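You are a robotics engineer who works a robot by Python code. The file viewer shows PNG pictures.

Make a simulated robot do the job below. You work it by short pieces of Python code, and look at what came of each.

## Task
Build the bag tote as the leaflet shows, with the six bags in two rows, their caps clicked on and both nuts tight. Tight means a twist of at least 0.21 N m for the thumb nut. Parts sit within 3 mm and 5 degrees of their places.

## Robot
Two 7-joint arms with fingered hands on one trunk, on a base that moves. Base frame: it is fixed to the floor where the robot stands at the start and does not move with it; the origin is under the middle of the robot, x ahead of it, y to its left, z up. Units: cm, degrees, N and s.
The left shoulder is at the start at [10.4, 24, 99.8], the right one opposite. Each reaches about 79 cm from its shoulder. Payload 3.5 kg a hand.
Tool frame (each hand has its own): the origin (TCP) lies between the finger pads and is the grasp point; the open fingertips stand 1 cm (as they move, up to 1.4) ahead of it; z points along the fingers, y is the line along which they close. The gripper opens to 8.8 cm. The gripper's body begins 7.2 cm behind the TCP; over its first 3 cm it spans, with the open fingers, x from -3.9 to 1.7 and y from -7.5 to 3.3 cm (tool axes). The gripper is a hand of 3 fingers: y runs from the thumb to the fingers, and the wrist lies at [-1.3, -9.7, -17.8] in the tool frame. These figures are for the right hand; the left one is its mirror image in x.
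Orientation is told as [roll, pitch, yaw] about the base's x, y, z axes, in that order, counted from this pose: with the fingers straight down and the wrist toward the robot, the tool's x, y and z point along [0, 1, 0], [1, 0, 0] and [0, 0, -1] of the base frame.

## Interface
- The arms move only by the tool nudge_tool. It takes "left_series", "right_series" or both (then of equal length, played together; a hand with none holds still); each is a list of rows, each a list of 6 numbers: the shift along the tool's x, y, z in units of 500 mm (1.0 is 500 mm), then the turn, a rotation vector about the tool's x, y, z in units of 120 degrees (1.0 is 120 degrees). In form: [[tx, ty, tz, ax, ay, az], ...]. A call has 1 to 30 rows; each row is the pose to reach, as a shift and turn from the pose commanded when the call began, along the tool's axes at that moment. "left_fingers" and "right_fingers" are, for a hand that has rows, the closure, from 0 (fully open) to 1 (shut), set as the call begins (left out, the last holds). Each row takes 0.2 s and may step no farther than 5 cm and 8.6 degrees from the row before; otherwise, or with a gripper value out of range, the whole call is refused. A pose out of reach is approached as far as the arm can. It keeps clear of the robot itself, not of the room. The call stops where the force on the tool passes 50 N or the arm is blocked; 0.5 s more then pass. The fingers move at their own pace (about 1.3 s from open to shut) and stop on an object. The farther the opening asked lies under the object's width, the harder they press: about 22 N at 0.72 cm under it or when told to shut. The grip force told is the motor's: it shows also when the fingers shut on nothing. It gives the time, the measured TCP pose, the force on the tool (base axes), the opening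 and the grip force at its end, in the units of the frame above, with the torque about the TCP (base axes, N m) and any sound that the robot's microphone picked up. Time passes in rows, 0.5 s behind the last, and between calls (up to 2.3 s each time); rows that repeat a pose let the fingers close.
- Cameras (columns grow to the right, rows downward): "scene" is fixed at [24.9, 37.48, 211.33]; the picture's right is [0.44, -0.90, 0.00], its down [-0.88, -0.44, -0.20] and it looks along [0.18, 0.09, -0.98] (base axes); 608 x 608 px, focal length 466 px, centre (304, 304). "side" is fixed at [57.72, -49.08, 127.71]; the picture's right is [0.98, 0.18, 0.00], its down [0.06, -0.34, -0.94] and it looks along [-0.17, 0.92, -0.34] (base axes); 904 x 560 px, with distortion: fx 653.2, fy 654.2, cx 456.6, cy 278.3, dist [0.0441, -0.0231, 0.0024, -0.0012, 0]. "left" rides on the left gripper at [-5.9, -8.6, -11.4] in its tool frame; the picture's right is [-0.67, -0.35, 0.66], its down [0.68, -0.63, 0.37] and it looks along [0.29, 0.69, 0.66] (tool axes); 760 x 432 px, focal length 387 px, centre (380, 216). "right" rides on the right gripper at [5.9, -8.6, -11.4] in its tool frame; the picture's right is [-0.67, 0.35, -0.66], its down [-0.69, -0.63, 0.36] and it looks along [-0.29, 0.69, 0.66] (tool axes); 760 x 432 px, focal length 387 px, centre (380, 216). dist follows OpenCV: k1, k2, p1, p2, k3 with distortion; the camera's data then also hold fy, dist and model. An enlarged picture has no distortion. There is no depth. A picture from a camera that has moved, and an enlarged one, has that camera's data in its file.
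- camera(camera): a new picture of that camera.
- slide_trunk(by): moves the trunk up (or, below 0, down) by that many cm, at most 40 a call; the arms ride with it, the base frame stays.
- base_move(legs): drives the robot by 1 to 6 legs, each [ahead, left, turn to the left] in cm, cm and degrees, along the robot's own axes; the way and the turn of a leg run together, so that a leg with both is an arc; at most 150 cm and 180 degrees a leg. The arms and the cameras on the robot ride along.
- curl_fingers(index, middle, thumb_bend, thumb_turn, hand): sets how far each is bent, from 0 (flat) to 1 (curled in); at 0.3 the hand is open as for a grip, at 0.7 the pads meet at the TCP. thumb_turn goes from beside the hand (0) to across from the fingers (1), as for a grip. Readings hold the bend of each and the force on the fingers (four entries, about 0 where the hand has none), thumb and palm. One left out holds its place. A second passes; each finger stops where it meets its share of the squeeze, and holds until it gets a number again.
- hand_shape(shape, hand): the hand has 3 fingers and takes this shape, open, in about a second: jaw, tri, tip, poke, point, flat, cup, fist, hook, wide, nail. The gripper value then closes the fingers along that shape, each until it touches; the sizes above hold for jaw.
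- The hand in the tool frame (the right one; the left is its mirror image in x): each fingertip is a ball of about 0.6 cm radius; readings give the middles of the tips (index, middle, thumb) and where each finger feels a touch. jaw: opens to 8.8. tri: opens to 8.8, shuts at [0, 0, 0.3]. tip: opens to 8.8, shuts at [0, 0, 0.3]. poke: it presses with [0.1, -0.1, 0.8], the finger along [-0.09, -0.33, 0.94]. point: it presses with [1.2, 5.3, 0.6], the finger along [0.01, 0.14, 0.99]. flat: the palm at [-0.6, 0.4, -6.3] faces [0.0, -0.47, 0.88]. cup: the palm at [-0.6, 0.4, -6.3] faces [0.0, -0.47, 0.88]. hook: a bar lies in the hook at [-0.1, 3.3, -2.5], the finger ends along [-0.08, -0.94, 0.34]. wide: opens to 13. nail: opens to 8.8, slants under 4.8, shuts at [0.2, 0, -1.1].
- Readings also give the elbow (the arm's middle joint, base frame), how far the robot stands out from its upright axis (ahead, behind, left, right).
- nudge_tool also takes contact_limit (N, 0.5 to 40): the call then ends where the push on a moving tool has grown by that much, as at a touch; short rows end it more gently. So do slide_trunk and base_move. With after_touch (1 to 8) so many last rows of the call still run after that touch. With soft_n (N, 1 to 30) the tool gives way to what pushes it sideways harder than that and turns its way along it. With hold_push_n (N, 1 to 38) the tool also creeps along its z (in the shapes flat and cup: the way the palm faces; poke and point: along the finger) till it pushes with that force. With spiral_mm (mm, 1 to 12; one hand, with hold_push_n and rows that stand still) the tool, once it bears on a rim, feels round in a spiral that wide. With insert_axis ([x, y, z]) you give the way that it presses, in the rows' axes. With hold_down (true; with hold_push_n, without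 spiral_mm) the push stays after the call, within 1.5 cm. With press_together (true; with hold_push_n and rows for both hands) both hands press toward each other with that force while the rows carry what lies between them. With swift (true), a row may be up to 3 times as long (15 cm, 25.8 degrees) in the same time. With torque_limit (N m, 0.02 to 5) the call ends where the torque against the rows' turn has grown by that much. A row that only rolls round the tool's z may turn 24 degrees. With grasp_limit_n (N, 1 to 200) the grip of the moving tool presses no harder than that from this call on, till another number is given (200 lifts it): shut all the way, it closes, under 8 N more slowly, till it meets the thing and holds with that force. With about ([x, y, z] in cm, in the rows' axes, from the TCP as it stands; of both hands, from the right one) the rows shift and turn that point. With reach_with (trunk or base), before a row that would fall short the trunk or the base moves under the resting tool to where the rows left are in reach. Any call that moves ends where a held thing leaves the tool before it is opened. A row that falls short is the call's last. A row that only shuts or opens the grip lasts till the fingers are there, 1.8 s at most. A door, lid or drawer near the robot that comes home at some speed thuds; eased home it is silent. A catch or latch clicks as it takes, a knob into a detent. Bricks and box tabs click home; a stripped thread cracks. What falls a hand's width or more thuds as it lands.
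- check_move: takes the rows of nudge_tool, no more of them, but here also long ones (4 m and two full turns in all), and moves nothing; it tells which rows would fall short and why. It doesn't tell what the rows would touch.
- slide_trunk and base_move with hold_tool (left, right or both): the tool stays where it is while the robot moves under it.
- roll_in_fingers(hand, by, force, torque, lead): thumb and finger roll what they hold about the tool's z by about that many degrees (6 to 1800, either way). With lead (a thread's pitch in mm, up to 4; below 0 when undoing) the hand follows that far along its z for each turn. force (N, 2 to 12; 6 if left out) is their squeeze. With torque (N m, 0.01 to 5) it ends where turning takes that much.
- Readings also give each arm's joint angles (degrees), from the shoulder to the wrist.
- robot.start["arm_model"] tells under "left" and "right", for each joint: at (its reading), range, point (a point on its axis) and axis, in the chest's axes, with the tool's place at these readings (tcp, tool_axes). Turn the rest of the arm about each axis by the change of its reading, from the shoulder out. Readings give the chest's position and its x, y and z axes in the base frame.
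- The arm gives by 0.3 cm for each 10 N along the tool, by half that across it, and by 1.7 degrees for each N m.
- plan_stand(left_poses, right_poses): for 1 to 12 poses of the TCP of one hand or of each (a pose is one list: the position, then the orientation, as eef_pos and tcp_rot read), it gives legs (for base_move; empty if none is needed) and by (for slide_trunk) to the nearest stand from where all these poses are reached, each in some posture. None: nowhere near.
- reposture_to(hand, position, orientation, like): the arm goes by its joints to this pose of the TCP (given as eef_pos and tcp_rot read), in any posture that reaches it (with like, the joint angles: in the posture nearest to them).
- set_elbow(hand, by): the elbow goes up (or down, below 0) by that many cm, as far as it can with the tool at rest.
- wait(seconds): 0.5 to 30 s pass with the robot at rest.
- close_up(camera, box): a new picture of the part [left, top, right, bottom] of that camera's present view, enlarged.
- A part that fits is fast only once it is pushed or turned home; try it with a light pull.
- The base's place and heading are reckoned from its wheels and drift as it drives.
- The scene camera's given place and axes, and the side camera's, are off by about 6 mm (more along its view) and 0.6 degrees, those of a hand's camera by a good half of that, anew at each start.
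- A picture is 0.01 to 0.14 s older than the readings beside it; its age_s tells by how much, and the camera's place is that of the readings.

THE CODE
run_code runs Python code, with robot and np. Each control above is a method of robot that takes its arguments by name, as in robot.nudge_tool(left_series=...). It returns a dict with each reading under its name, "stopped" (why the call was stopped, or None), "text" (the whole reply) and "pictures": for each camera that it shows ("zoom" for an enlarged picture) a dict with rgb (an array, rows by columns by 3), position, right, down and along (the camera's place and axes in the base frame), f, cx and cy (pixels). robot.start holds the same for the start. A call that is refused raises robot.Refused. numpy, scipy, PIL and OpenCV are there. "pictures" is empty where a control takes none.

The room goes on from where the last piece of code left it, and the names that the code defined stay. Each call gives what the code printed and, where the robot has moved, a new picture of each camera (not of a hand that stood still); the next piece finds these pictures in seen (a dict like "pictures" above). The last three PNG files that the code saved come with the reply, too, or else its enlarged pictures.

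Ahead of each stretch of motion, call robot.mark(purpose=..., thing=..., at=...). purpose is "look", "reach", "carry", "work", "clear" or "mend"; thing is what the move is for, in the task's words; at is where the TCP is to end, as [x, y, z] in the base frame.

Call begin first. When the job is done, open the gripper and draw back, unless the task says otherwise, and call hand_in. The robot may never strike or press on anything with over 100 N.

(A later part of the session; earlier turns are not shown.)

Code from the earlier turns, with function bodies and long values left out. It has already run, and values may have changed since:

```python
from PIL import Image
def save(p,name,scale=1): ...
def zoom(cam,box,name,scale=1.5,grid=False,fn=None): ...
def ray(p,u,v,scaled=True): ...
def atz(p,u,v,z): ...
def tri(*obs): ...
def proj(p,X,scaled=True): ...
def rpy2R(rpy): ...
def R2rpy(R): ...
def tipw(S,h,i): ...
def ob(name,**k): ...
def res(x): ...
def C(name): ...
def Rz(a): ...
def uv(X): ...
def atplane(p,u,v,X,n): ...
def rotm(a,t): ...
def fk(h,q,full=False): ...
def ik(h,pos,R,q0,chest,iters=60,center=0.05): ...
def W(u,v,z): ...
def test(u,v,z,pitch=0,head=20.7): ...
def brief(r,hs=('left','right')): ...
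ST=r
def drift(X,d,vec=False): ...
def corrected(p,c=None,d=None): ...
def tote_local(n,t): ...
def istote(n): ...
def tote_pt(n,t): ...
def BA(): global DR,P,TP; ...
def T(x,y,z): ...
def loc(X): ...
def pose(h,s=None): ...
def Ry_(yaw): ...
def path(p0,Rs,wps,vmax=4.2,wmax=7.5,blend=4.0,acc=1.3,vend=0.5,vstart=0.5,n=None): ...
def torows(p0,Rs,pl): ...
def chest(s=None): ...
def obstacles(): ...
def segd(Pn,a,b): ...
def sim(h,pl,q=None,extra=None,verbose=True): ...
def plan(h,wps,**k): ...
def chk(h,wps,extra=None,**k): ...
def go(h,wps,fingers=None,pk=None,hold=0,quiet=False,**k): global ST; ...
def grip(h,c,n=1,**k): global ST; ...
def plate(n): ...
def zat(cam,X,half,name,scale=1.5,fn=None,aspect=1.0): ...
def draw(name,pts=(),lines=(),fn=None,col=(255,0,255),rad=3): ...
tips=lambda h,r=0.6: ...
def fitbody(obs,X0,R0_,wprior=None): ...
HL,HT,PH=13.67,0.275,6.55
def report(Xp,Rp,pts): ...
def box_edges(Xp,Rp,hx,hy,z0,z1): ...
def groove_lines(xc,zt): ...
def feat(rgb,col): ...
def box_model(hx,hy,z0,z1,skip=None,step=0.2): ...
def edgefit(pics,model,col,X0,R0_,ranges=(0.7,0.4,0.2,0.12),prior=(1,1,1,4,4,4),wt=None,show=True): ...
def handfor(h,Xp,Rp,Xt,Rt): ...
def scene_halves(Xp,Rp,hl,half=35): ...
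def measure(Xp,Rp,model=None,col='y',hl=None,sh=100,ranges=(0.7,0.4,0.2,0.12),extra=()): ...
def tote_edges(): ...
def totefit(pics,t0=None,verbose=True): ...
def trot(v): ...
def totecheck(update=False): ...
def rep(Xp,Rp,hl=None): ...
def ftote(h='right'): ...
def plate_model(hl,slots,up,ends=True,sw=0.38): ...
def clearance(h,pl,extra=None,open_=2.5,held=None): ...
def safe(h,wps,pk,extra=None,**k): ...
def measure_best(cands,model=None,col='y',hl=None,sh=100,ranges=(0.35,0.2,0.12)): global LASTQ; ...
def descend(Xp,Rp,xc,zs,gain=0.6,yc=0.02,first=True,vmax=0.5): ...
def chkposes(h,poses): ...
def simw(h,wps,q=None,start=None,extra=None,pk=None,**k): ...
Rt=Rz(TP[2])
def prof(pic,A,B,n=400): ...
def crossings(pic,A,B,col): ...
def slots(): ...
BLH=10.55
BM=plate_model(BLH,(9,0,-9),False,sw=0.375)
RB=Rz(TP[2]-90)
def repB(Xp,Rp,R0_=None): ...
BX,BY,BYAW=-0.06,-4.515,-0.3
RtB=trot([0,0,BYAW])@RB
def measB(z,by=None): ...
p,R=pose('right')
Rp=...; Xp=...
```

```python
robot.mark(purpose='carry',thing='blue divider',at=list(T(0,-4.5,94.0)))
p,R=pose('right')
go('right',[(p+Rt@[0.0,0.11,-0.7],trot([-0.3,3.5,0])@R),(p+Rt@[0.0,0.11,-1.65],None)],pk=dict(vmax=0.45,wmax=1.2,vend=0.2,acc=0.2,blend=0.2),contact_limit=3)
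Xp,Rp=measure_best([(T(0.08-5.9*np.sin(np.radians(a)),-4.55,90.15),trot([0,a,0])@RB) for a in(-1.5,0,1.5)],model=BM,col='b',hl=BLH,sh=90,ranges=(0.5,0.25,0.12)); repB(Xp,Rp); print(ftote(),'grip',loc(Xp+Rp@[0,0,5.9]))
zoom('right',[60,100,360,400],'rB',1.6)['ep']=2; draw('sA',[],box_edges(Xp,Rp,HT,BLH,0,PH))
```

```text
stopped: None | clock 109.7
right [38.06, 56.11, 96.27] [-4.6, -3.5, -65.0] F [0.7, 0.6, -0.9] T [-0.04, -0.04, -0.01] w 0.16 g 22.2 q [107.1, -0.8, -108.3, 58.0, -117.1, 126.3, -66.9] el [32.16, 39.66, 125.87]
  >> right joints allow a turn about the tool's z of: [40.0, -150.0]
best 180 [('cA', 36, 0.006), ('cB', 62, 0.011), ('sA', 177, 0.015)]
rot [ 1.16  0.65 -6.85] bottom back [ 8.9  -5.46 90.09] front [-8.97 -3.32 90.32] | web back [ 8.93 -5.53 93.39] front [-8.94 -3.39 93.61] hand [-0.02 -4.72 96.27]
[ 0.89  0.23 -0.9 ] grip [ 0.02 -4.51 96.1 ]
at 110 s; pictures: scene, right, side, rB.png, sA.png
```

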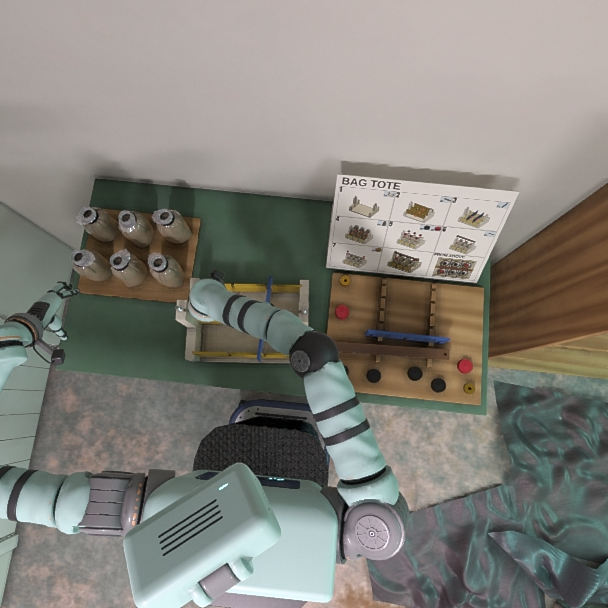

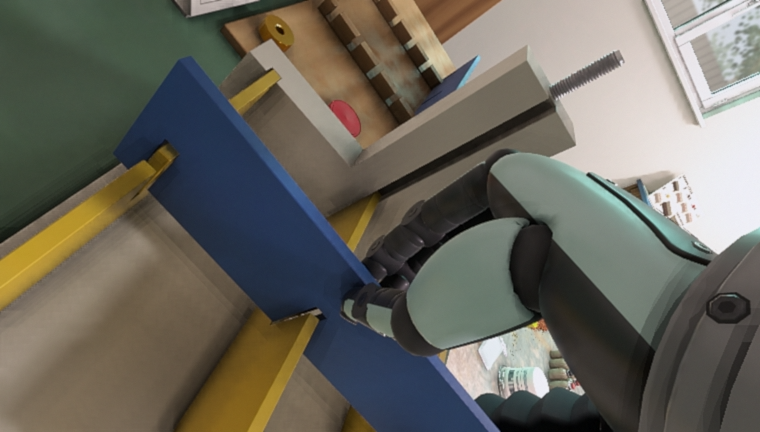

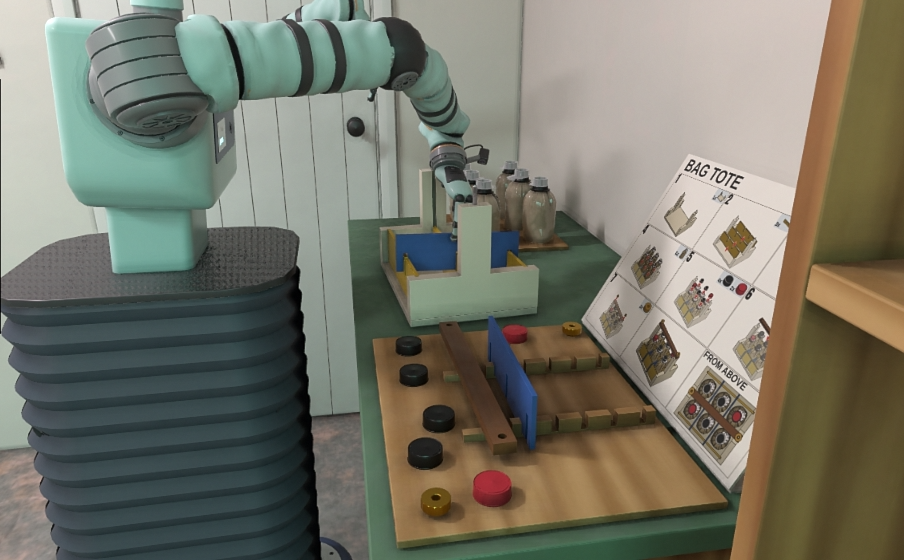

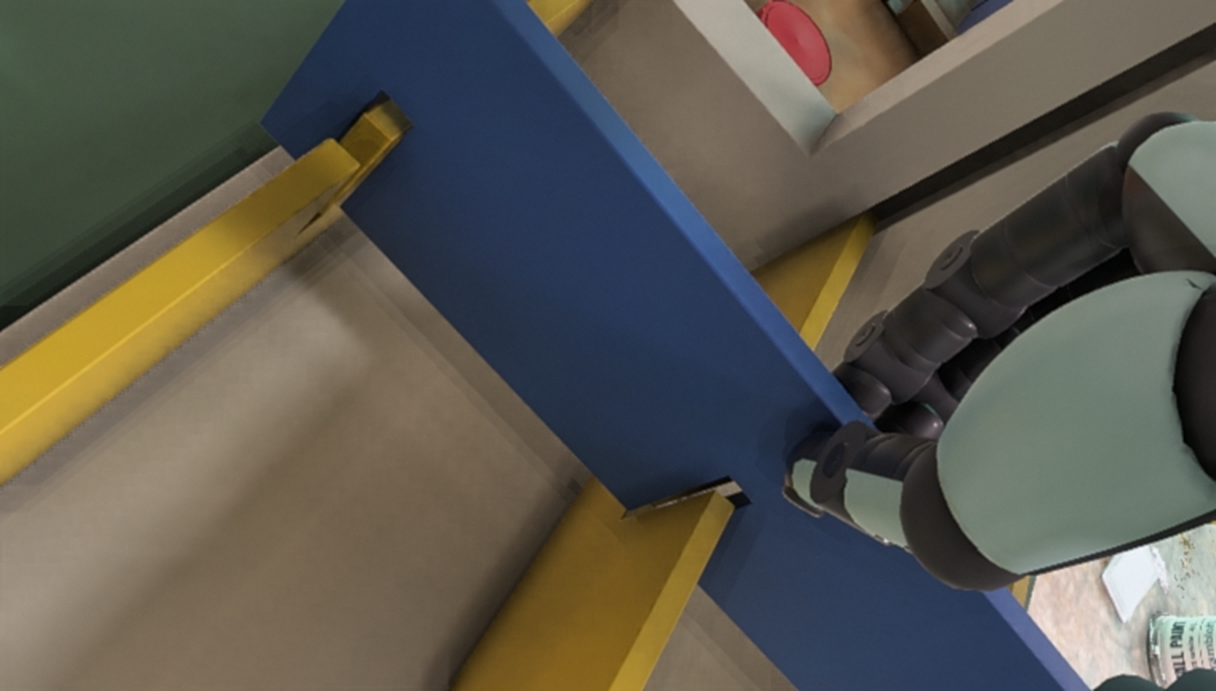

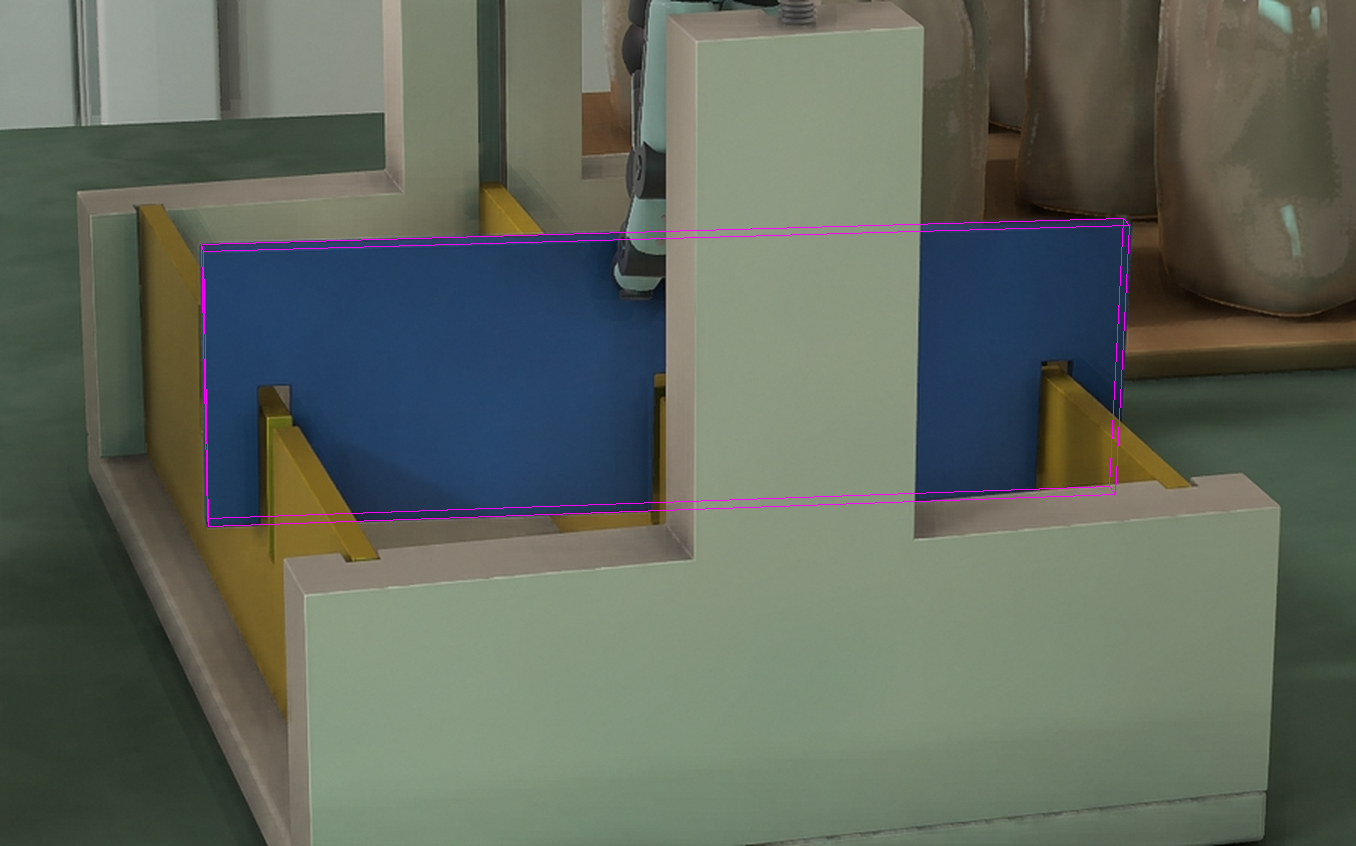

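```python
go('right',[handfor('right',Xp,Rp,T(BX,BY,90.25),RtB)],pk=dict(n=5),contact_limit=4)
Xp,Rp=measure_best([(T(BX,BY,90.25),trot([0,0,a])@RtB) for a in(-2,0,2)],model=BM,col='b',hl=BLH,sh=90,ranges=(0.5,0.25,0.12)); repB(Xp,Rp); print(ftote(),'grip',loc(Xp+Rp@[0,0,5.9]),ST['right_fingertips'])
zoom('right',[60,100,360,400],'rB',1.6)['ep']=2
```

```text
stopped: None | clock 111.0
right [38.04, 56.09, 96.21] [-4.0, -4.6, -58.5] F [-0.5, 0.3, -1.0] T [0.0, 0.0, 0.04] w 0.15 g 22.0 q [108.4, -0.3, -108.9, 62.5, -118.8, 123.6, -67.3] el [31.93, 40.09, 126.62]
  >> right joints allow a turn about the tool's z of: [40.0, -140.0]
best 188 [('cA', 48, 0.013), ('cB', 65, 0.008), ('sA', 177, 0.015)]
rot [ 0.06  1.01 -0.06] bottom back [ 8.89 -4.57 90.  ] front [-9.11 -4.55 90.32] | web back [ 8.95 -4.58 93.3 ] front [-9.05 -4.56 93.62] hand [-0.04 -4.73 96.21]
[-0.32  0.49 -1.  ] grip [-0.01 -4.57 96.06] [[0.36, 0.5, 0.3], [-0.91, 0.48, 0.28], [0.09, -0.73, 0.14]]
at 111 s; pictures: scene, right, side, rB.png
```

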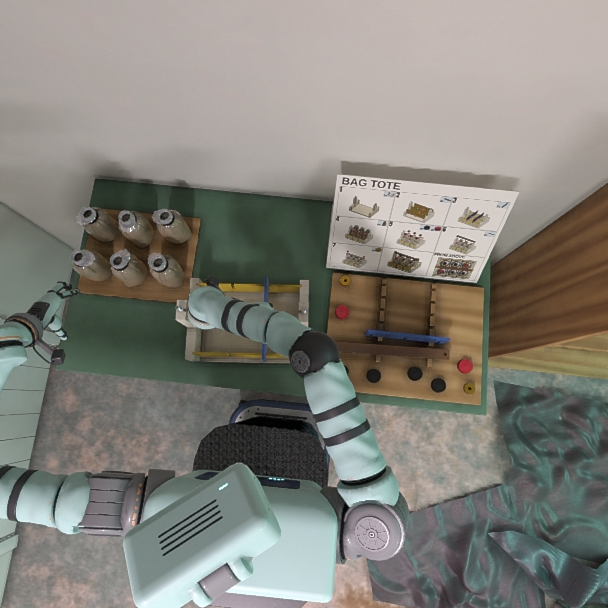

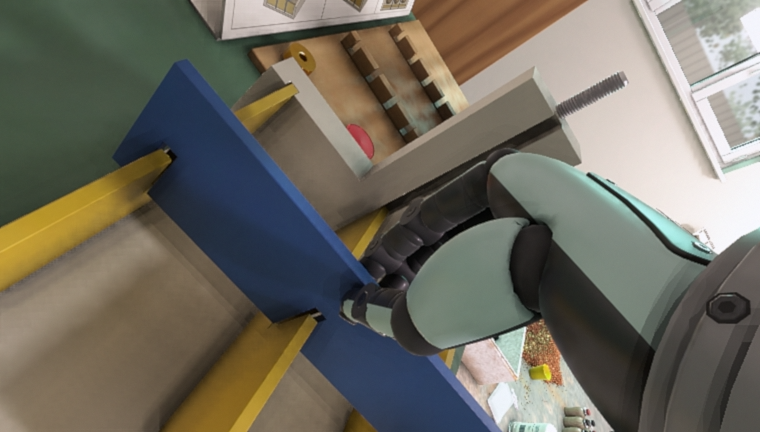

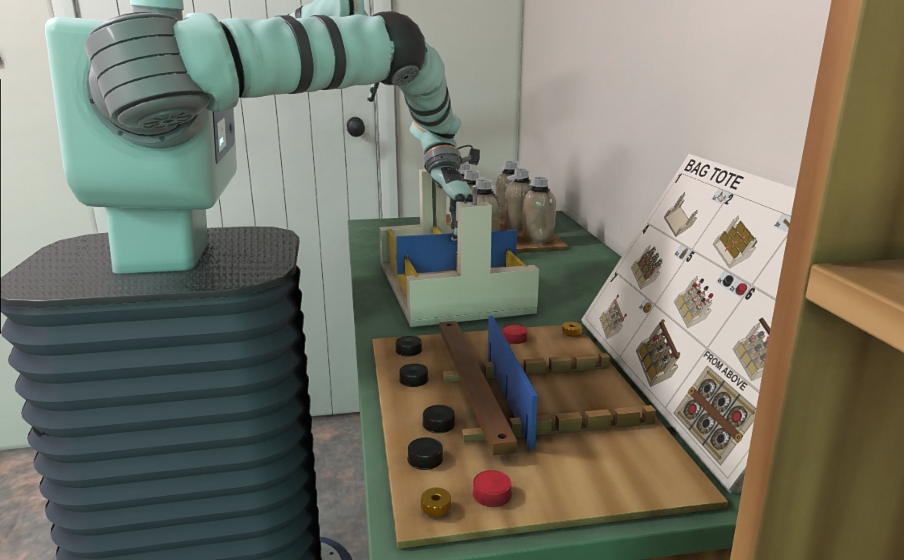

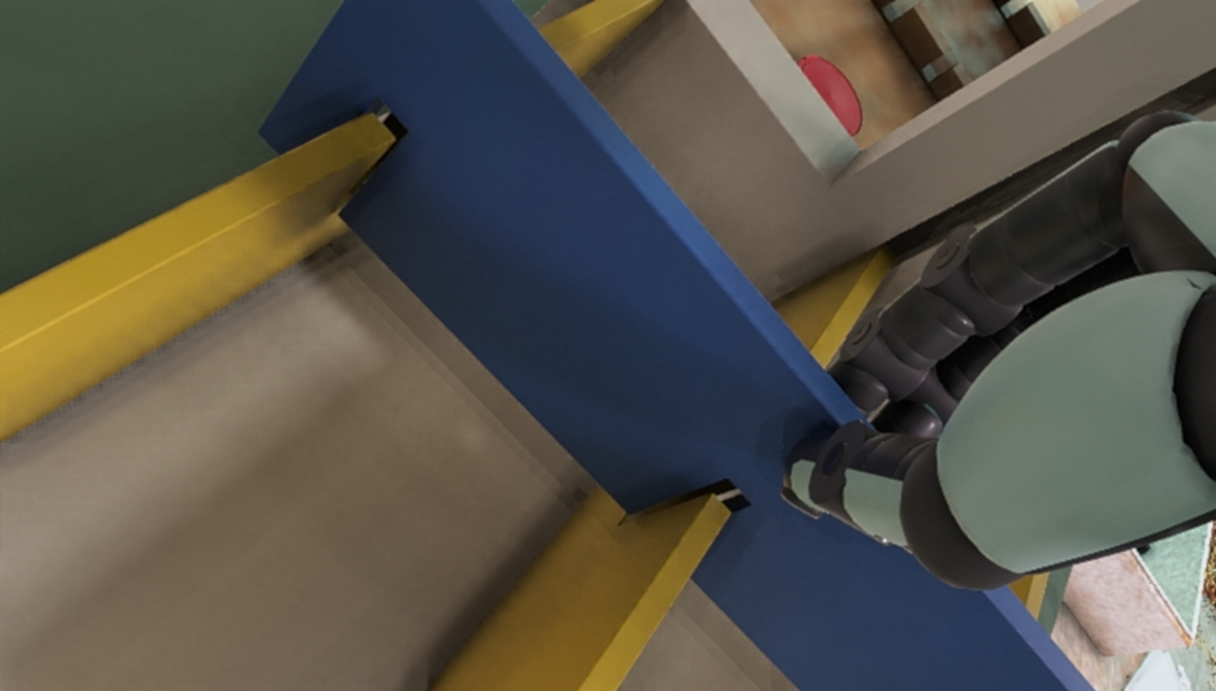

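```python
p,R=pose('right')
go('right',[(p+Rt@[-0.02,0.03,-0.95],trot([0,-0.4,0])@R)],pk=dict(n=4),contact_limit=2.5)
dz=pose('right')[0][2]-p[2]
Xp,Rp=measure_best([(T(BX,BY,90.16+dz),trot([0,a,0])@RtB) for a in(-2,0,2)],model=BM,col='b',hl=BLH,sh=90,ranges=(0.5,0.25,0.12)); repB(Xp,Rp); print(ftote(),'grip',loc(Xp+Rp@[0,0,5.9]))
zoom('right',[60,100,360,400],'rB',1.6)['ep']=2; draw('sA',[],box_edges(Xp,Rp,HT,BLH,0,PH))
```

```text
stopped: stopped in row 4 (right hand): the force on the tool changed by as much as was asked; the commanded pose now lies on the row's line, as far along as the tool got | clock 112.3
right [37.95, 56.27, 95.86] [-4.0, -4.6, -58.5] F [1.0, 0.3, 0.3] T [0.02, -0.05, 0.03] w 0.08 g 22.4 q [107.9, -0.9, -109.1, 61.7, -118.8, 123.4, -67.2] el [31.94, 39.67, 126.13]
  >> right joints allow a turn about the tool's z of: [40.0, -140.0] | stopped in row 4 (right hand): the force on the tool changed by as much as was asked; the commanded pose now lies on the row's line, as far along as the tool got
best 126 [('cA', 52, 0.03), ('cB', 65, 0.009), ('sA', 167, 0.019)]
rot [0.97 0.   0.73] bottom back [ 8.88 -4.23 89.74] front [-9.12 -4.46 89.74] | web back [ 8.88 -4.28 93.04] front [-9.12 -4.51 93.04] hand [-0.04 -4.53 95.86]
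[ 1.03 -0.17  0.3 ] grip [-0.12 -4.44 95.64]
at 112 s; pictures: scene, right, side, rB.png, sA.png
```

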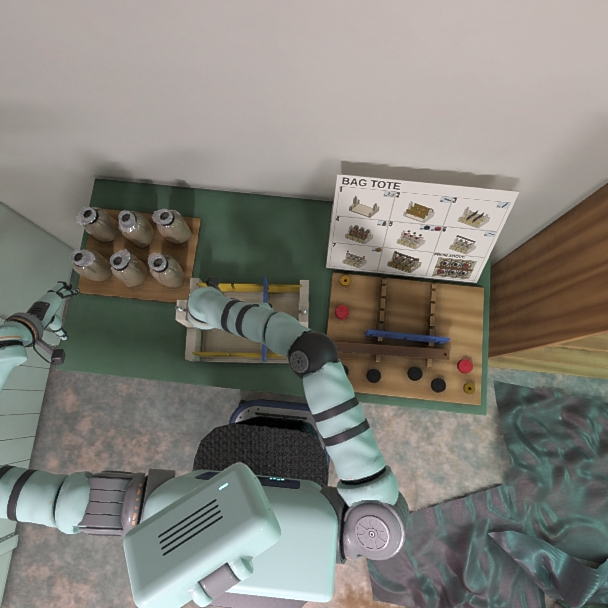

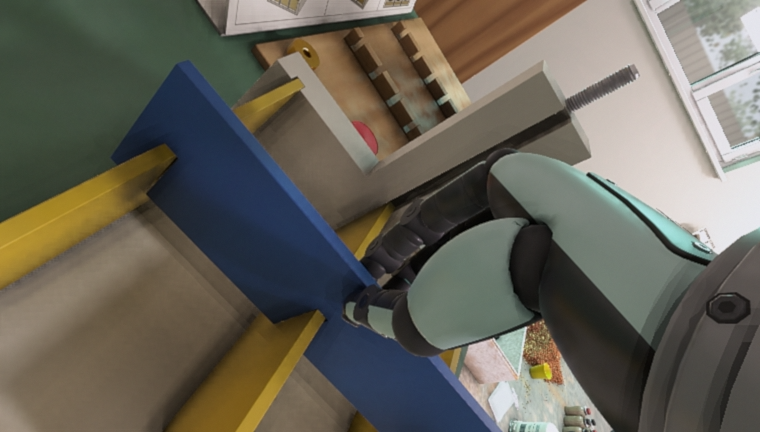

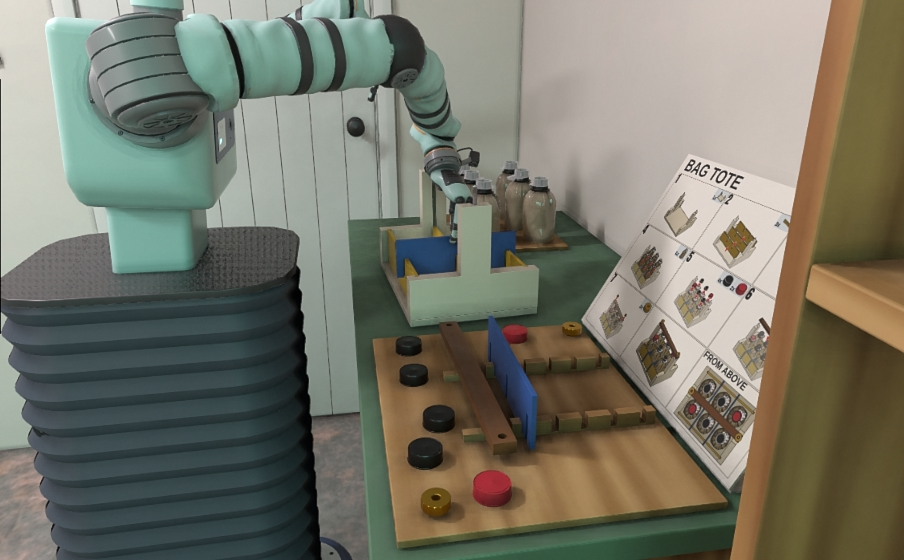

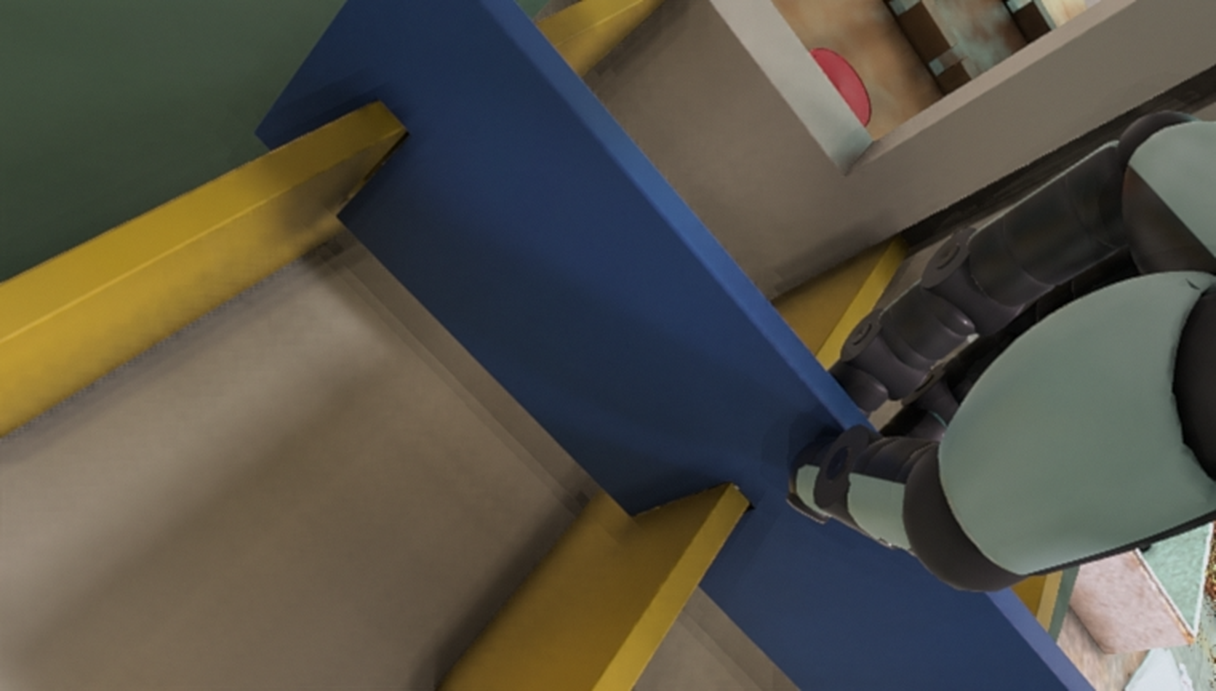

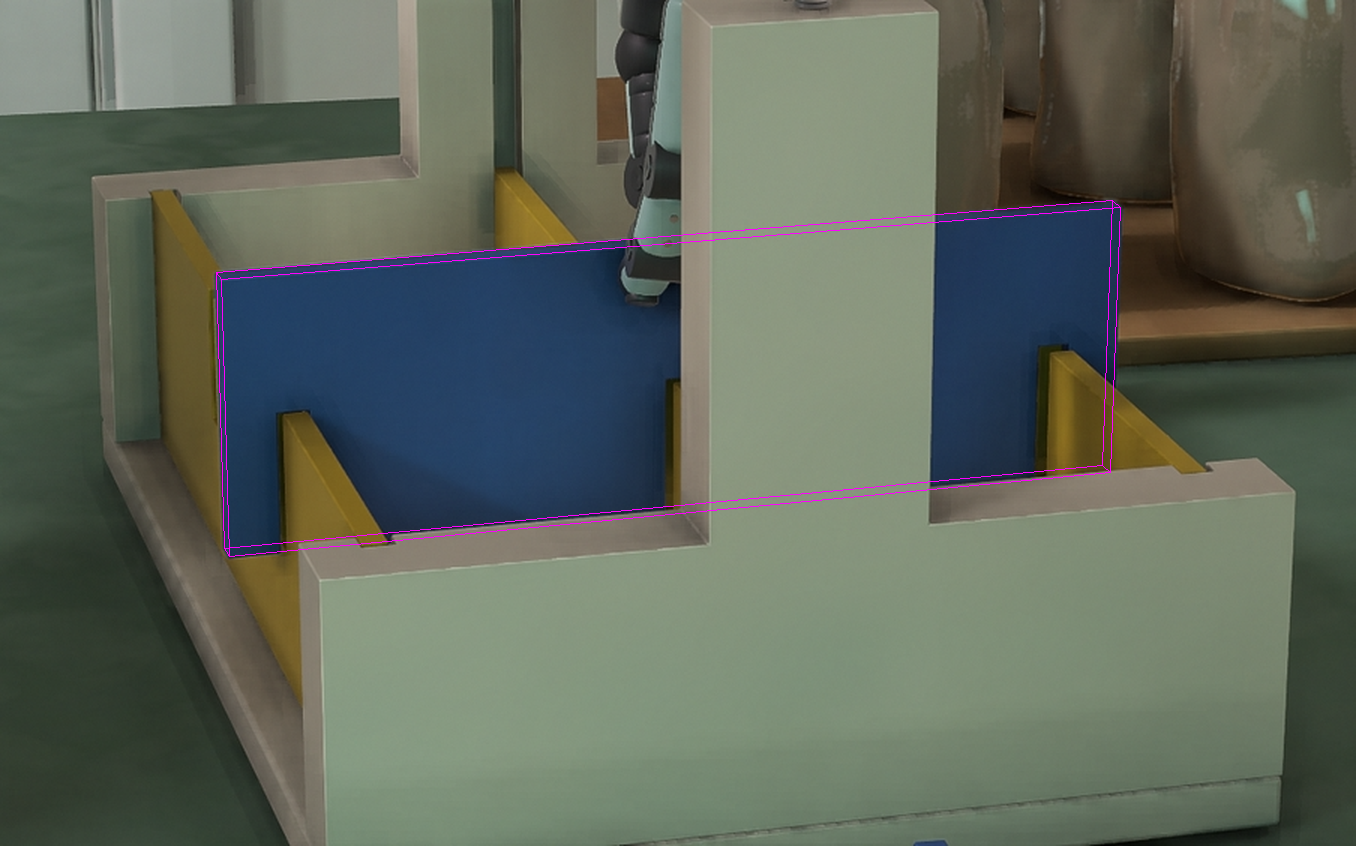

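```python
zat('scene',T(9,-4.5,94),22,'cs1',1.2,fn=False); zat('scene',T(-9,-4.5,94),22,'cs2',1.2,fn=False)
def slotl(xc,yc): return [(T(xc-.275,yc+s*.375,93.04),T(xc+.275,yc+s*.375,93.04)) for s in(1,-1)]
X2,R2=edgefit(['cs1','cs2','sA'],BM,'b',Xp,Rp,ranges=(0.3,0.15,0.1)); repB(X2,R2)
draw('cs1',[],box_edges(X2,R2,HT,BLH,0,PH)+slotl(8.95,-4.611)); draw('cs2',[],box_edges(X2,R2,HT,BLH,0,PH)+slotl(-9.07,-4.518))
for xc in(0,-9):
    try:
        zat('scene',T(xc,4.5,92),25,'cs',fn=False); print(xc,[c[1].round(3) for c in crossings('cs',T(xc-.06+.17,3.6,93.04),T(xc-.06+.17,5.4,93.04),'y')])
    except Exception as e: print(e)
```

```text
fit [('cs1', 43, 0.021), ('cs2', 61, 0.004), ('sA', 155, 0.013)] sd [0.01 0.01 0.01 0.13 0.07 0.03]
rot [0.77 0.01 0.74] bottom back [ 8.87 -4.24 89.73] front [-9.12 -4.47 89.74] | web back [ 8.87 -4.29 93.03] front [-9.12 -4.52 93.04] hand [-0.04 -4.53 95.86]
0 []
-9 [np.float64(4.182), np.float64(4.908)]
at 112 s; pictures: cs1.png, cs2.png
```

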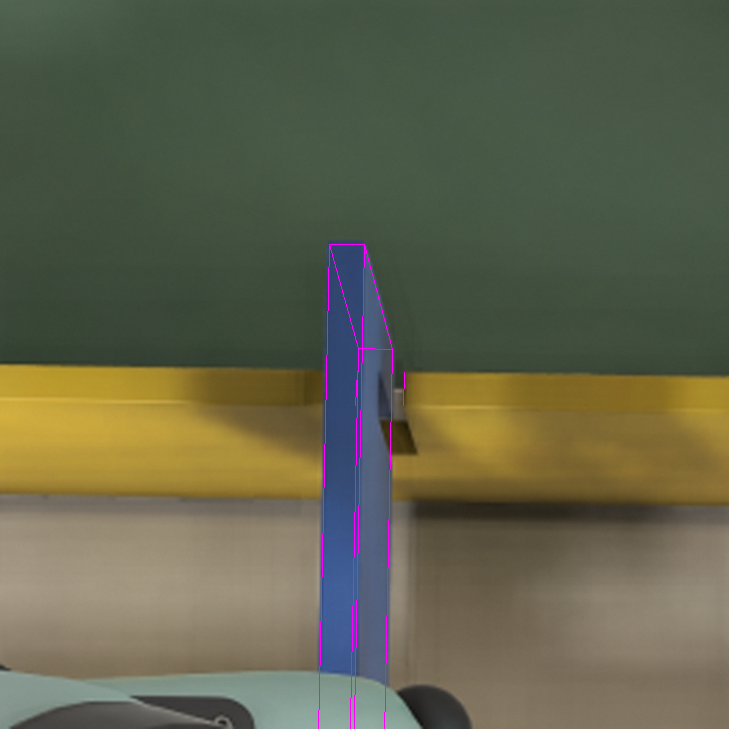

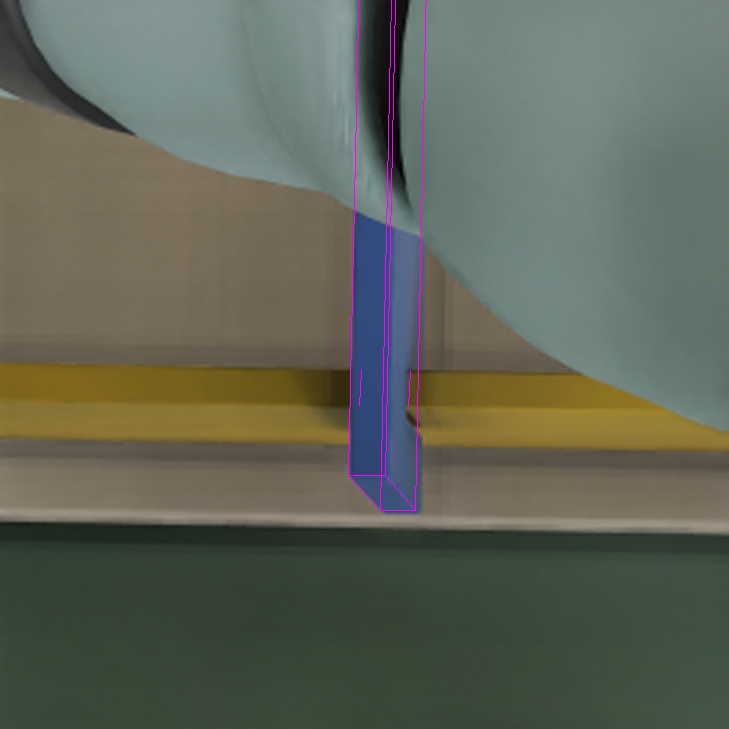

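```python
robot.mark(purpose='mend',thing='blue divider',at=list(T(0,-4.5,96.1)))
def gorows(h,pl,fingers=None,**k):
    global ST
    p0,Rs=pose(h); a={h+'_series':torows(p0,Rs,pl)}
    if fingers is not None: a[h+'_fingers']=fingers
    ST=robot.nudge_tool(**a,**k); return ST
p,R=pose('right'); Rn=trot([0,0,-1.1])@R; d=Rt@[0.04,-0.12,0]
gorows('right',[(p+[0,0,.45],R),(p+d+[0,0,.85],Rn),(p+d+[0,0,.8],Rn),(p+d+[0,0,.5],Rn),(p+d+[0,0,.25],Rn)]); brief(ST,('right',))
dz=pose('right')[0][2]-p[2]
def measB2(z,tilts=(0,),by=None):
    by=BY if by is None else by
    X,R=measure_best([(T(BX,by,z),trot([0,a,0])@RtB) for a in tilts],model=BM,col='b',hl=BLH,sh=90,ranges=(0.5,0.25,0.12)); repB(X,R); print(ftote(),'grip',loc(X+R@[0,0,5.9])); return X,R
Xp,Rp=measB2(89.74+dz)
Image.new('RGB',(8,8)).save('x.png')
```

```text
stopped: None | clock 113.7
right [38.02, 56.09, 96.07] [-3.9, -4.8, -59.4] F [-0.2, -0.4, 0.7] T [0.01, 0.03, 0.0] w 0.07 g 21.9 q [108.2, -0.6, -109.2, 61.7, -118.3, 123.8, -67.1] el [31.76, 39.81, 126.1]
  >> right joints allow a turn about the tool's z of: [50.0, -140.0]
best 182 [('cA', 57, 0.023), ('cB', 65, 0.005), ('sA', 173, 0.014)]
rot [1.01 0.2  1.38] bottom back [ 8.88 -4.29 89.95] front [-9.11 -4.73 90.01] | web back [ 8.89 -4.35 93.25] front [-9.1  -4.79 93.31] hand [-0.06 -4.72 96.07]
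[-0.36 -0.27  0.7 ] grip [-0.09 -4.62 95.88]
at 114 s; pictures: scene, side, x.png
```

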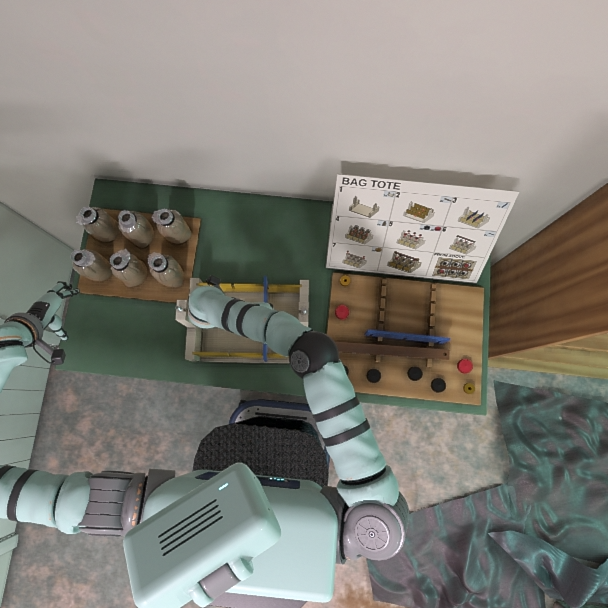

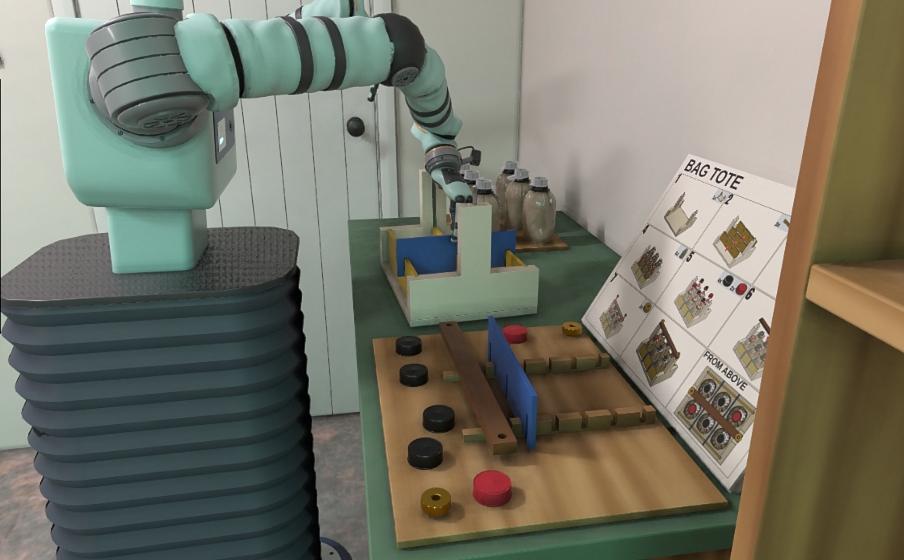

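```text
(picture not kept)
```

```python
p,R=pose('right')
go('right',[(p+Rt@[0.09,0.05,0.03],trot([0,0,0.3])@R)],pk=dict(n=2))
Xp,Rp=measB2(loc(Xp)[2])
zat('scene',T(9,-4.5,94),22,'cs1',1.2,fn=False); draw('cs1',[],box_edges(Xp,Rp,HT,BLH,0,PH)+slotl(8.95,-4.611))
zoom('right',[100,100,260,240],'rB',1.4)['ep']=2
```

```text
stopped: None | clock 114.2
right [37.98, 56.12, 96.13] [-3.9, -4.8, -59.4] F [0.7, -0.2, 0.3] T [0.0, 0.01, 0.05] w 0.08 g 22.2 q [108.2, -0.9, -109.3, 61.2, -118.2, 123.9, -67.4] el [31.76, 39.79, 126.1]
  >> right joints allow a turn about the tool's z of: [40.0, -140.0]
best 196 [('cA', 45, 0.018), ('cB', 64, 0.004), ('sA', 174, 0.013)]
rot [0.83 0.45 1.27] bottom back [ 8.87 -4.22 89.94] front [-9.12 -4.62 90.08] | web back [ 8.9  -4.26 93.24] front [-9.09 -4.66 93.38] hand [-0.08 -4.68 96.13]
[ 0.54 -0.49  0.3 ] grip [-0.08 -4.5  95.91]
at 114 s; pictures: scene, side, cs1.png, rB.png
```

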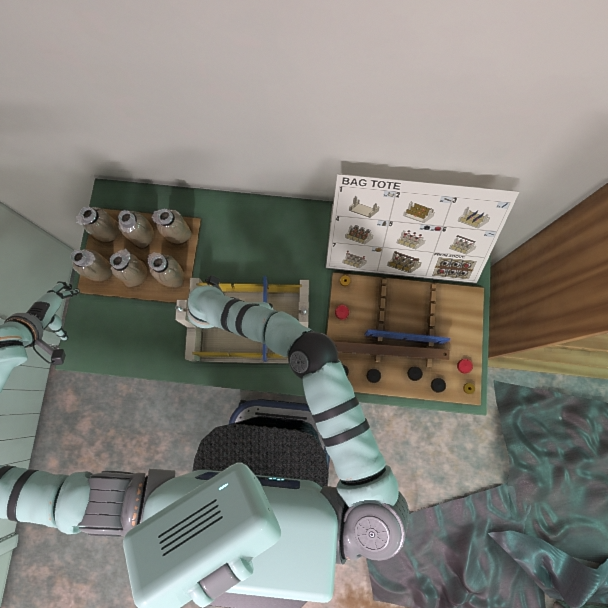

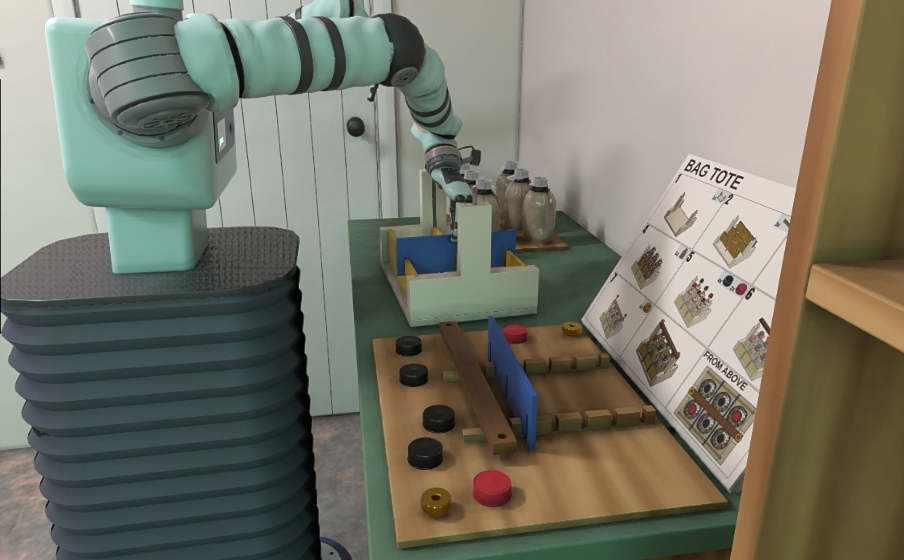

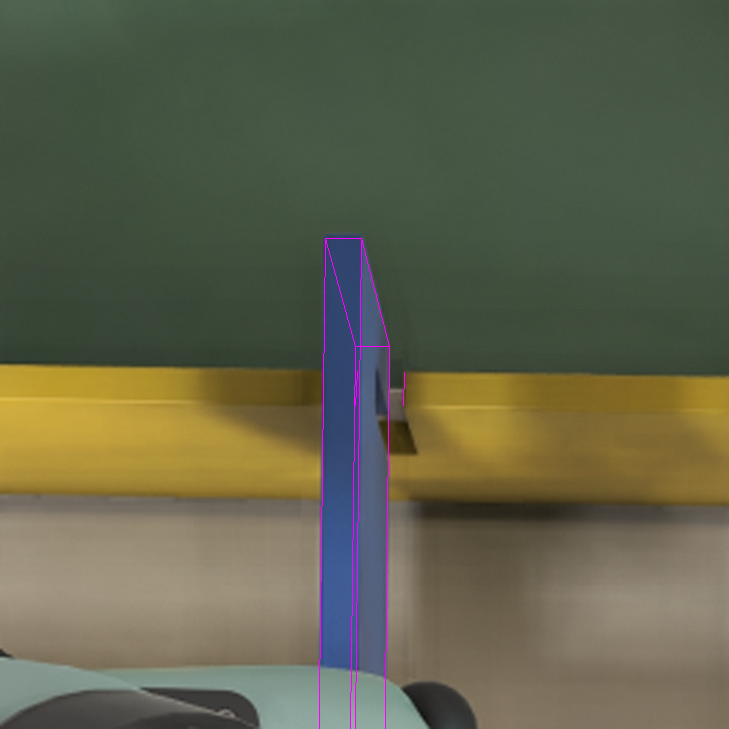

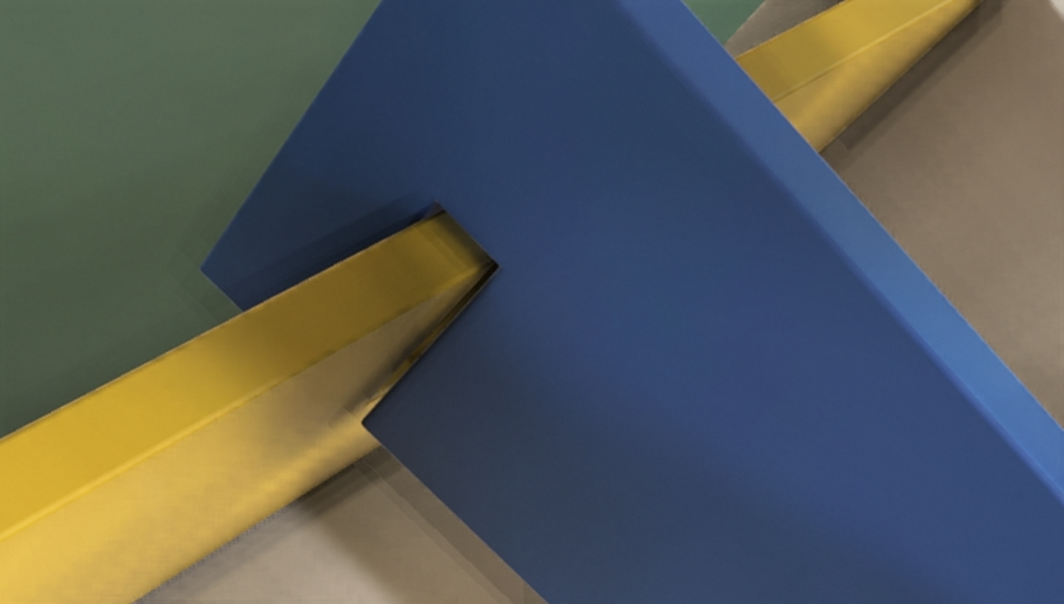

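```python
p,R=pose('right')
go('right',[(p+Rt@[0.04,-0.07,0.0],trot([0,0,-1.6])@R)],pk=dict(n=2))
Xp,Rp=measB2(loc(Xp)[2])
wb,wf=loc(Xp+Rp@[0,9,3.3]),loc(Xp+Rp@[0,-9,3.3])
eb,ef=-4.59-wb[1],-4.48-wf[1]; print(eb,ef)
if max(abs(eb),abs(ef))<0.16:
    p,R=pose('right')
    Rn=trot([0,0,np.degrees((eb-ef)/18)])@R; d=Rt@[0,(eb+ef)/2,0]
    go('right',[(p+d+[0,0,-0.04],Rn),(p+d+[0,0,-0.9],None)],pk=dict(vmax=0.3,vstart=0.1,vend=0.2,acc=0.15,blend=0),contact_limit=2.5)
    Xp,Rp=measB2(loc(Xp)[2]+pose('right')[0][2]-p[2],tilts=(0,-2.5,2.5))
draw('sA',[],box_edges(Xp,Rp,HT,BLH,0,PH))
```

```text
stopped: None | clock 114.9
right [38.13, 56.2, 96.13] [-3.6, -4.8, -60.9] F [-0.1, -1.2, -0.7] T [0.0, -0.05, 0.01] w 0.08 g 22.2 q [108.0, -1.2, -109.5, 60.2, -117.9, 124.5, -66.9] el [31.9, 39.75, 126.12]
  >> right joints allow a turn about the tool's z of: [40.0, -140.0]
best 188 [('cA', 58, 0.014), ('cB', 67, 0.007), ('sA', 176, 0.016)]
rot [ 0.91  0.39 -0.11] bottom back [ 8.99 -4.49 89.94] front [-9.01 -4.45 90.06] | web back [ 9.01 -4.54 93.24] front [-8.99 -4.51 93.36] hand [ 0.09 -4.67 96.13]
[-0.62 -1.03 -0.7 ] grip [ 0.03 -4.57 95.9 ]
-0.0486253202145992 0.027261920414968444
stopped: stopped in row 3 (right hand): the force on the tool changed by as much as was asked; the commanded pose now lies on the row's line, as far along as the tool got | clock 116.0
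right [38.11, 56.12, 95.72] [-3.6, -4.8, -60.9] F [-1.0, 0.2, -0.5] T [-0.02, 0.04, -0.01] w 0.1 g 21.8 q [107.7, -1.4, -109.7, 59.9, -117.9, 124.2, -66.7] el [31.84, 40.07, 126.04]
  >> right joints allow a turn about the tool's z of: [40.0, -140.0] | stopped in row 3 (right hand): the force on the tool changed by as much as was asked; the commanded pose now lies on the row's line, as far along as the tool got
best 86 [('cA', 51, 0.011), ('cB', 40, 0.003), ('sA', 169, 0.034)]
rot [ 5.4   0.62 -0.15] bottom back [ 9.09 -3.97 89.59] front [-8.91 -3.94 89.79] | web back [ 9.13 -4.28 92.88] front [-8.87 -4.25 93.07] hand [ 0.03 -4.74 95.72]
[-0.81  0.62 -0.5 ] grip [ 0.16 -4.51 95.56]
at 116 s; pictures: scene, right, side, sA.png
```

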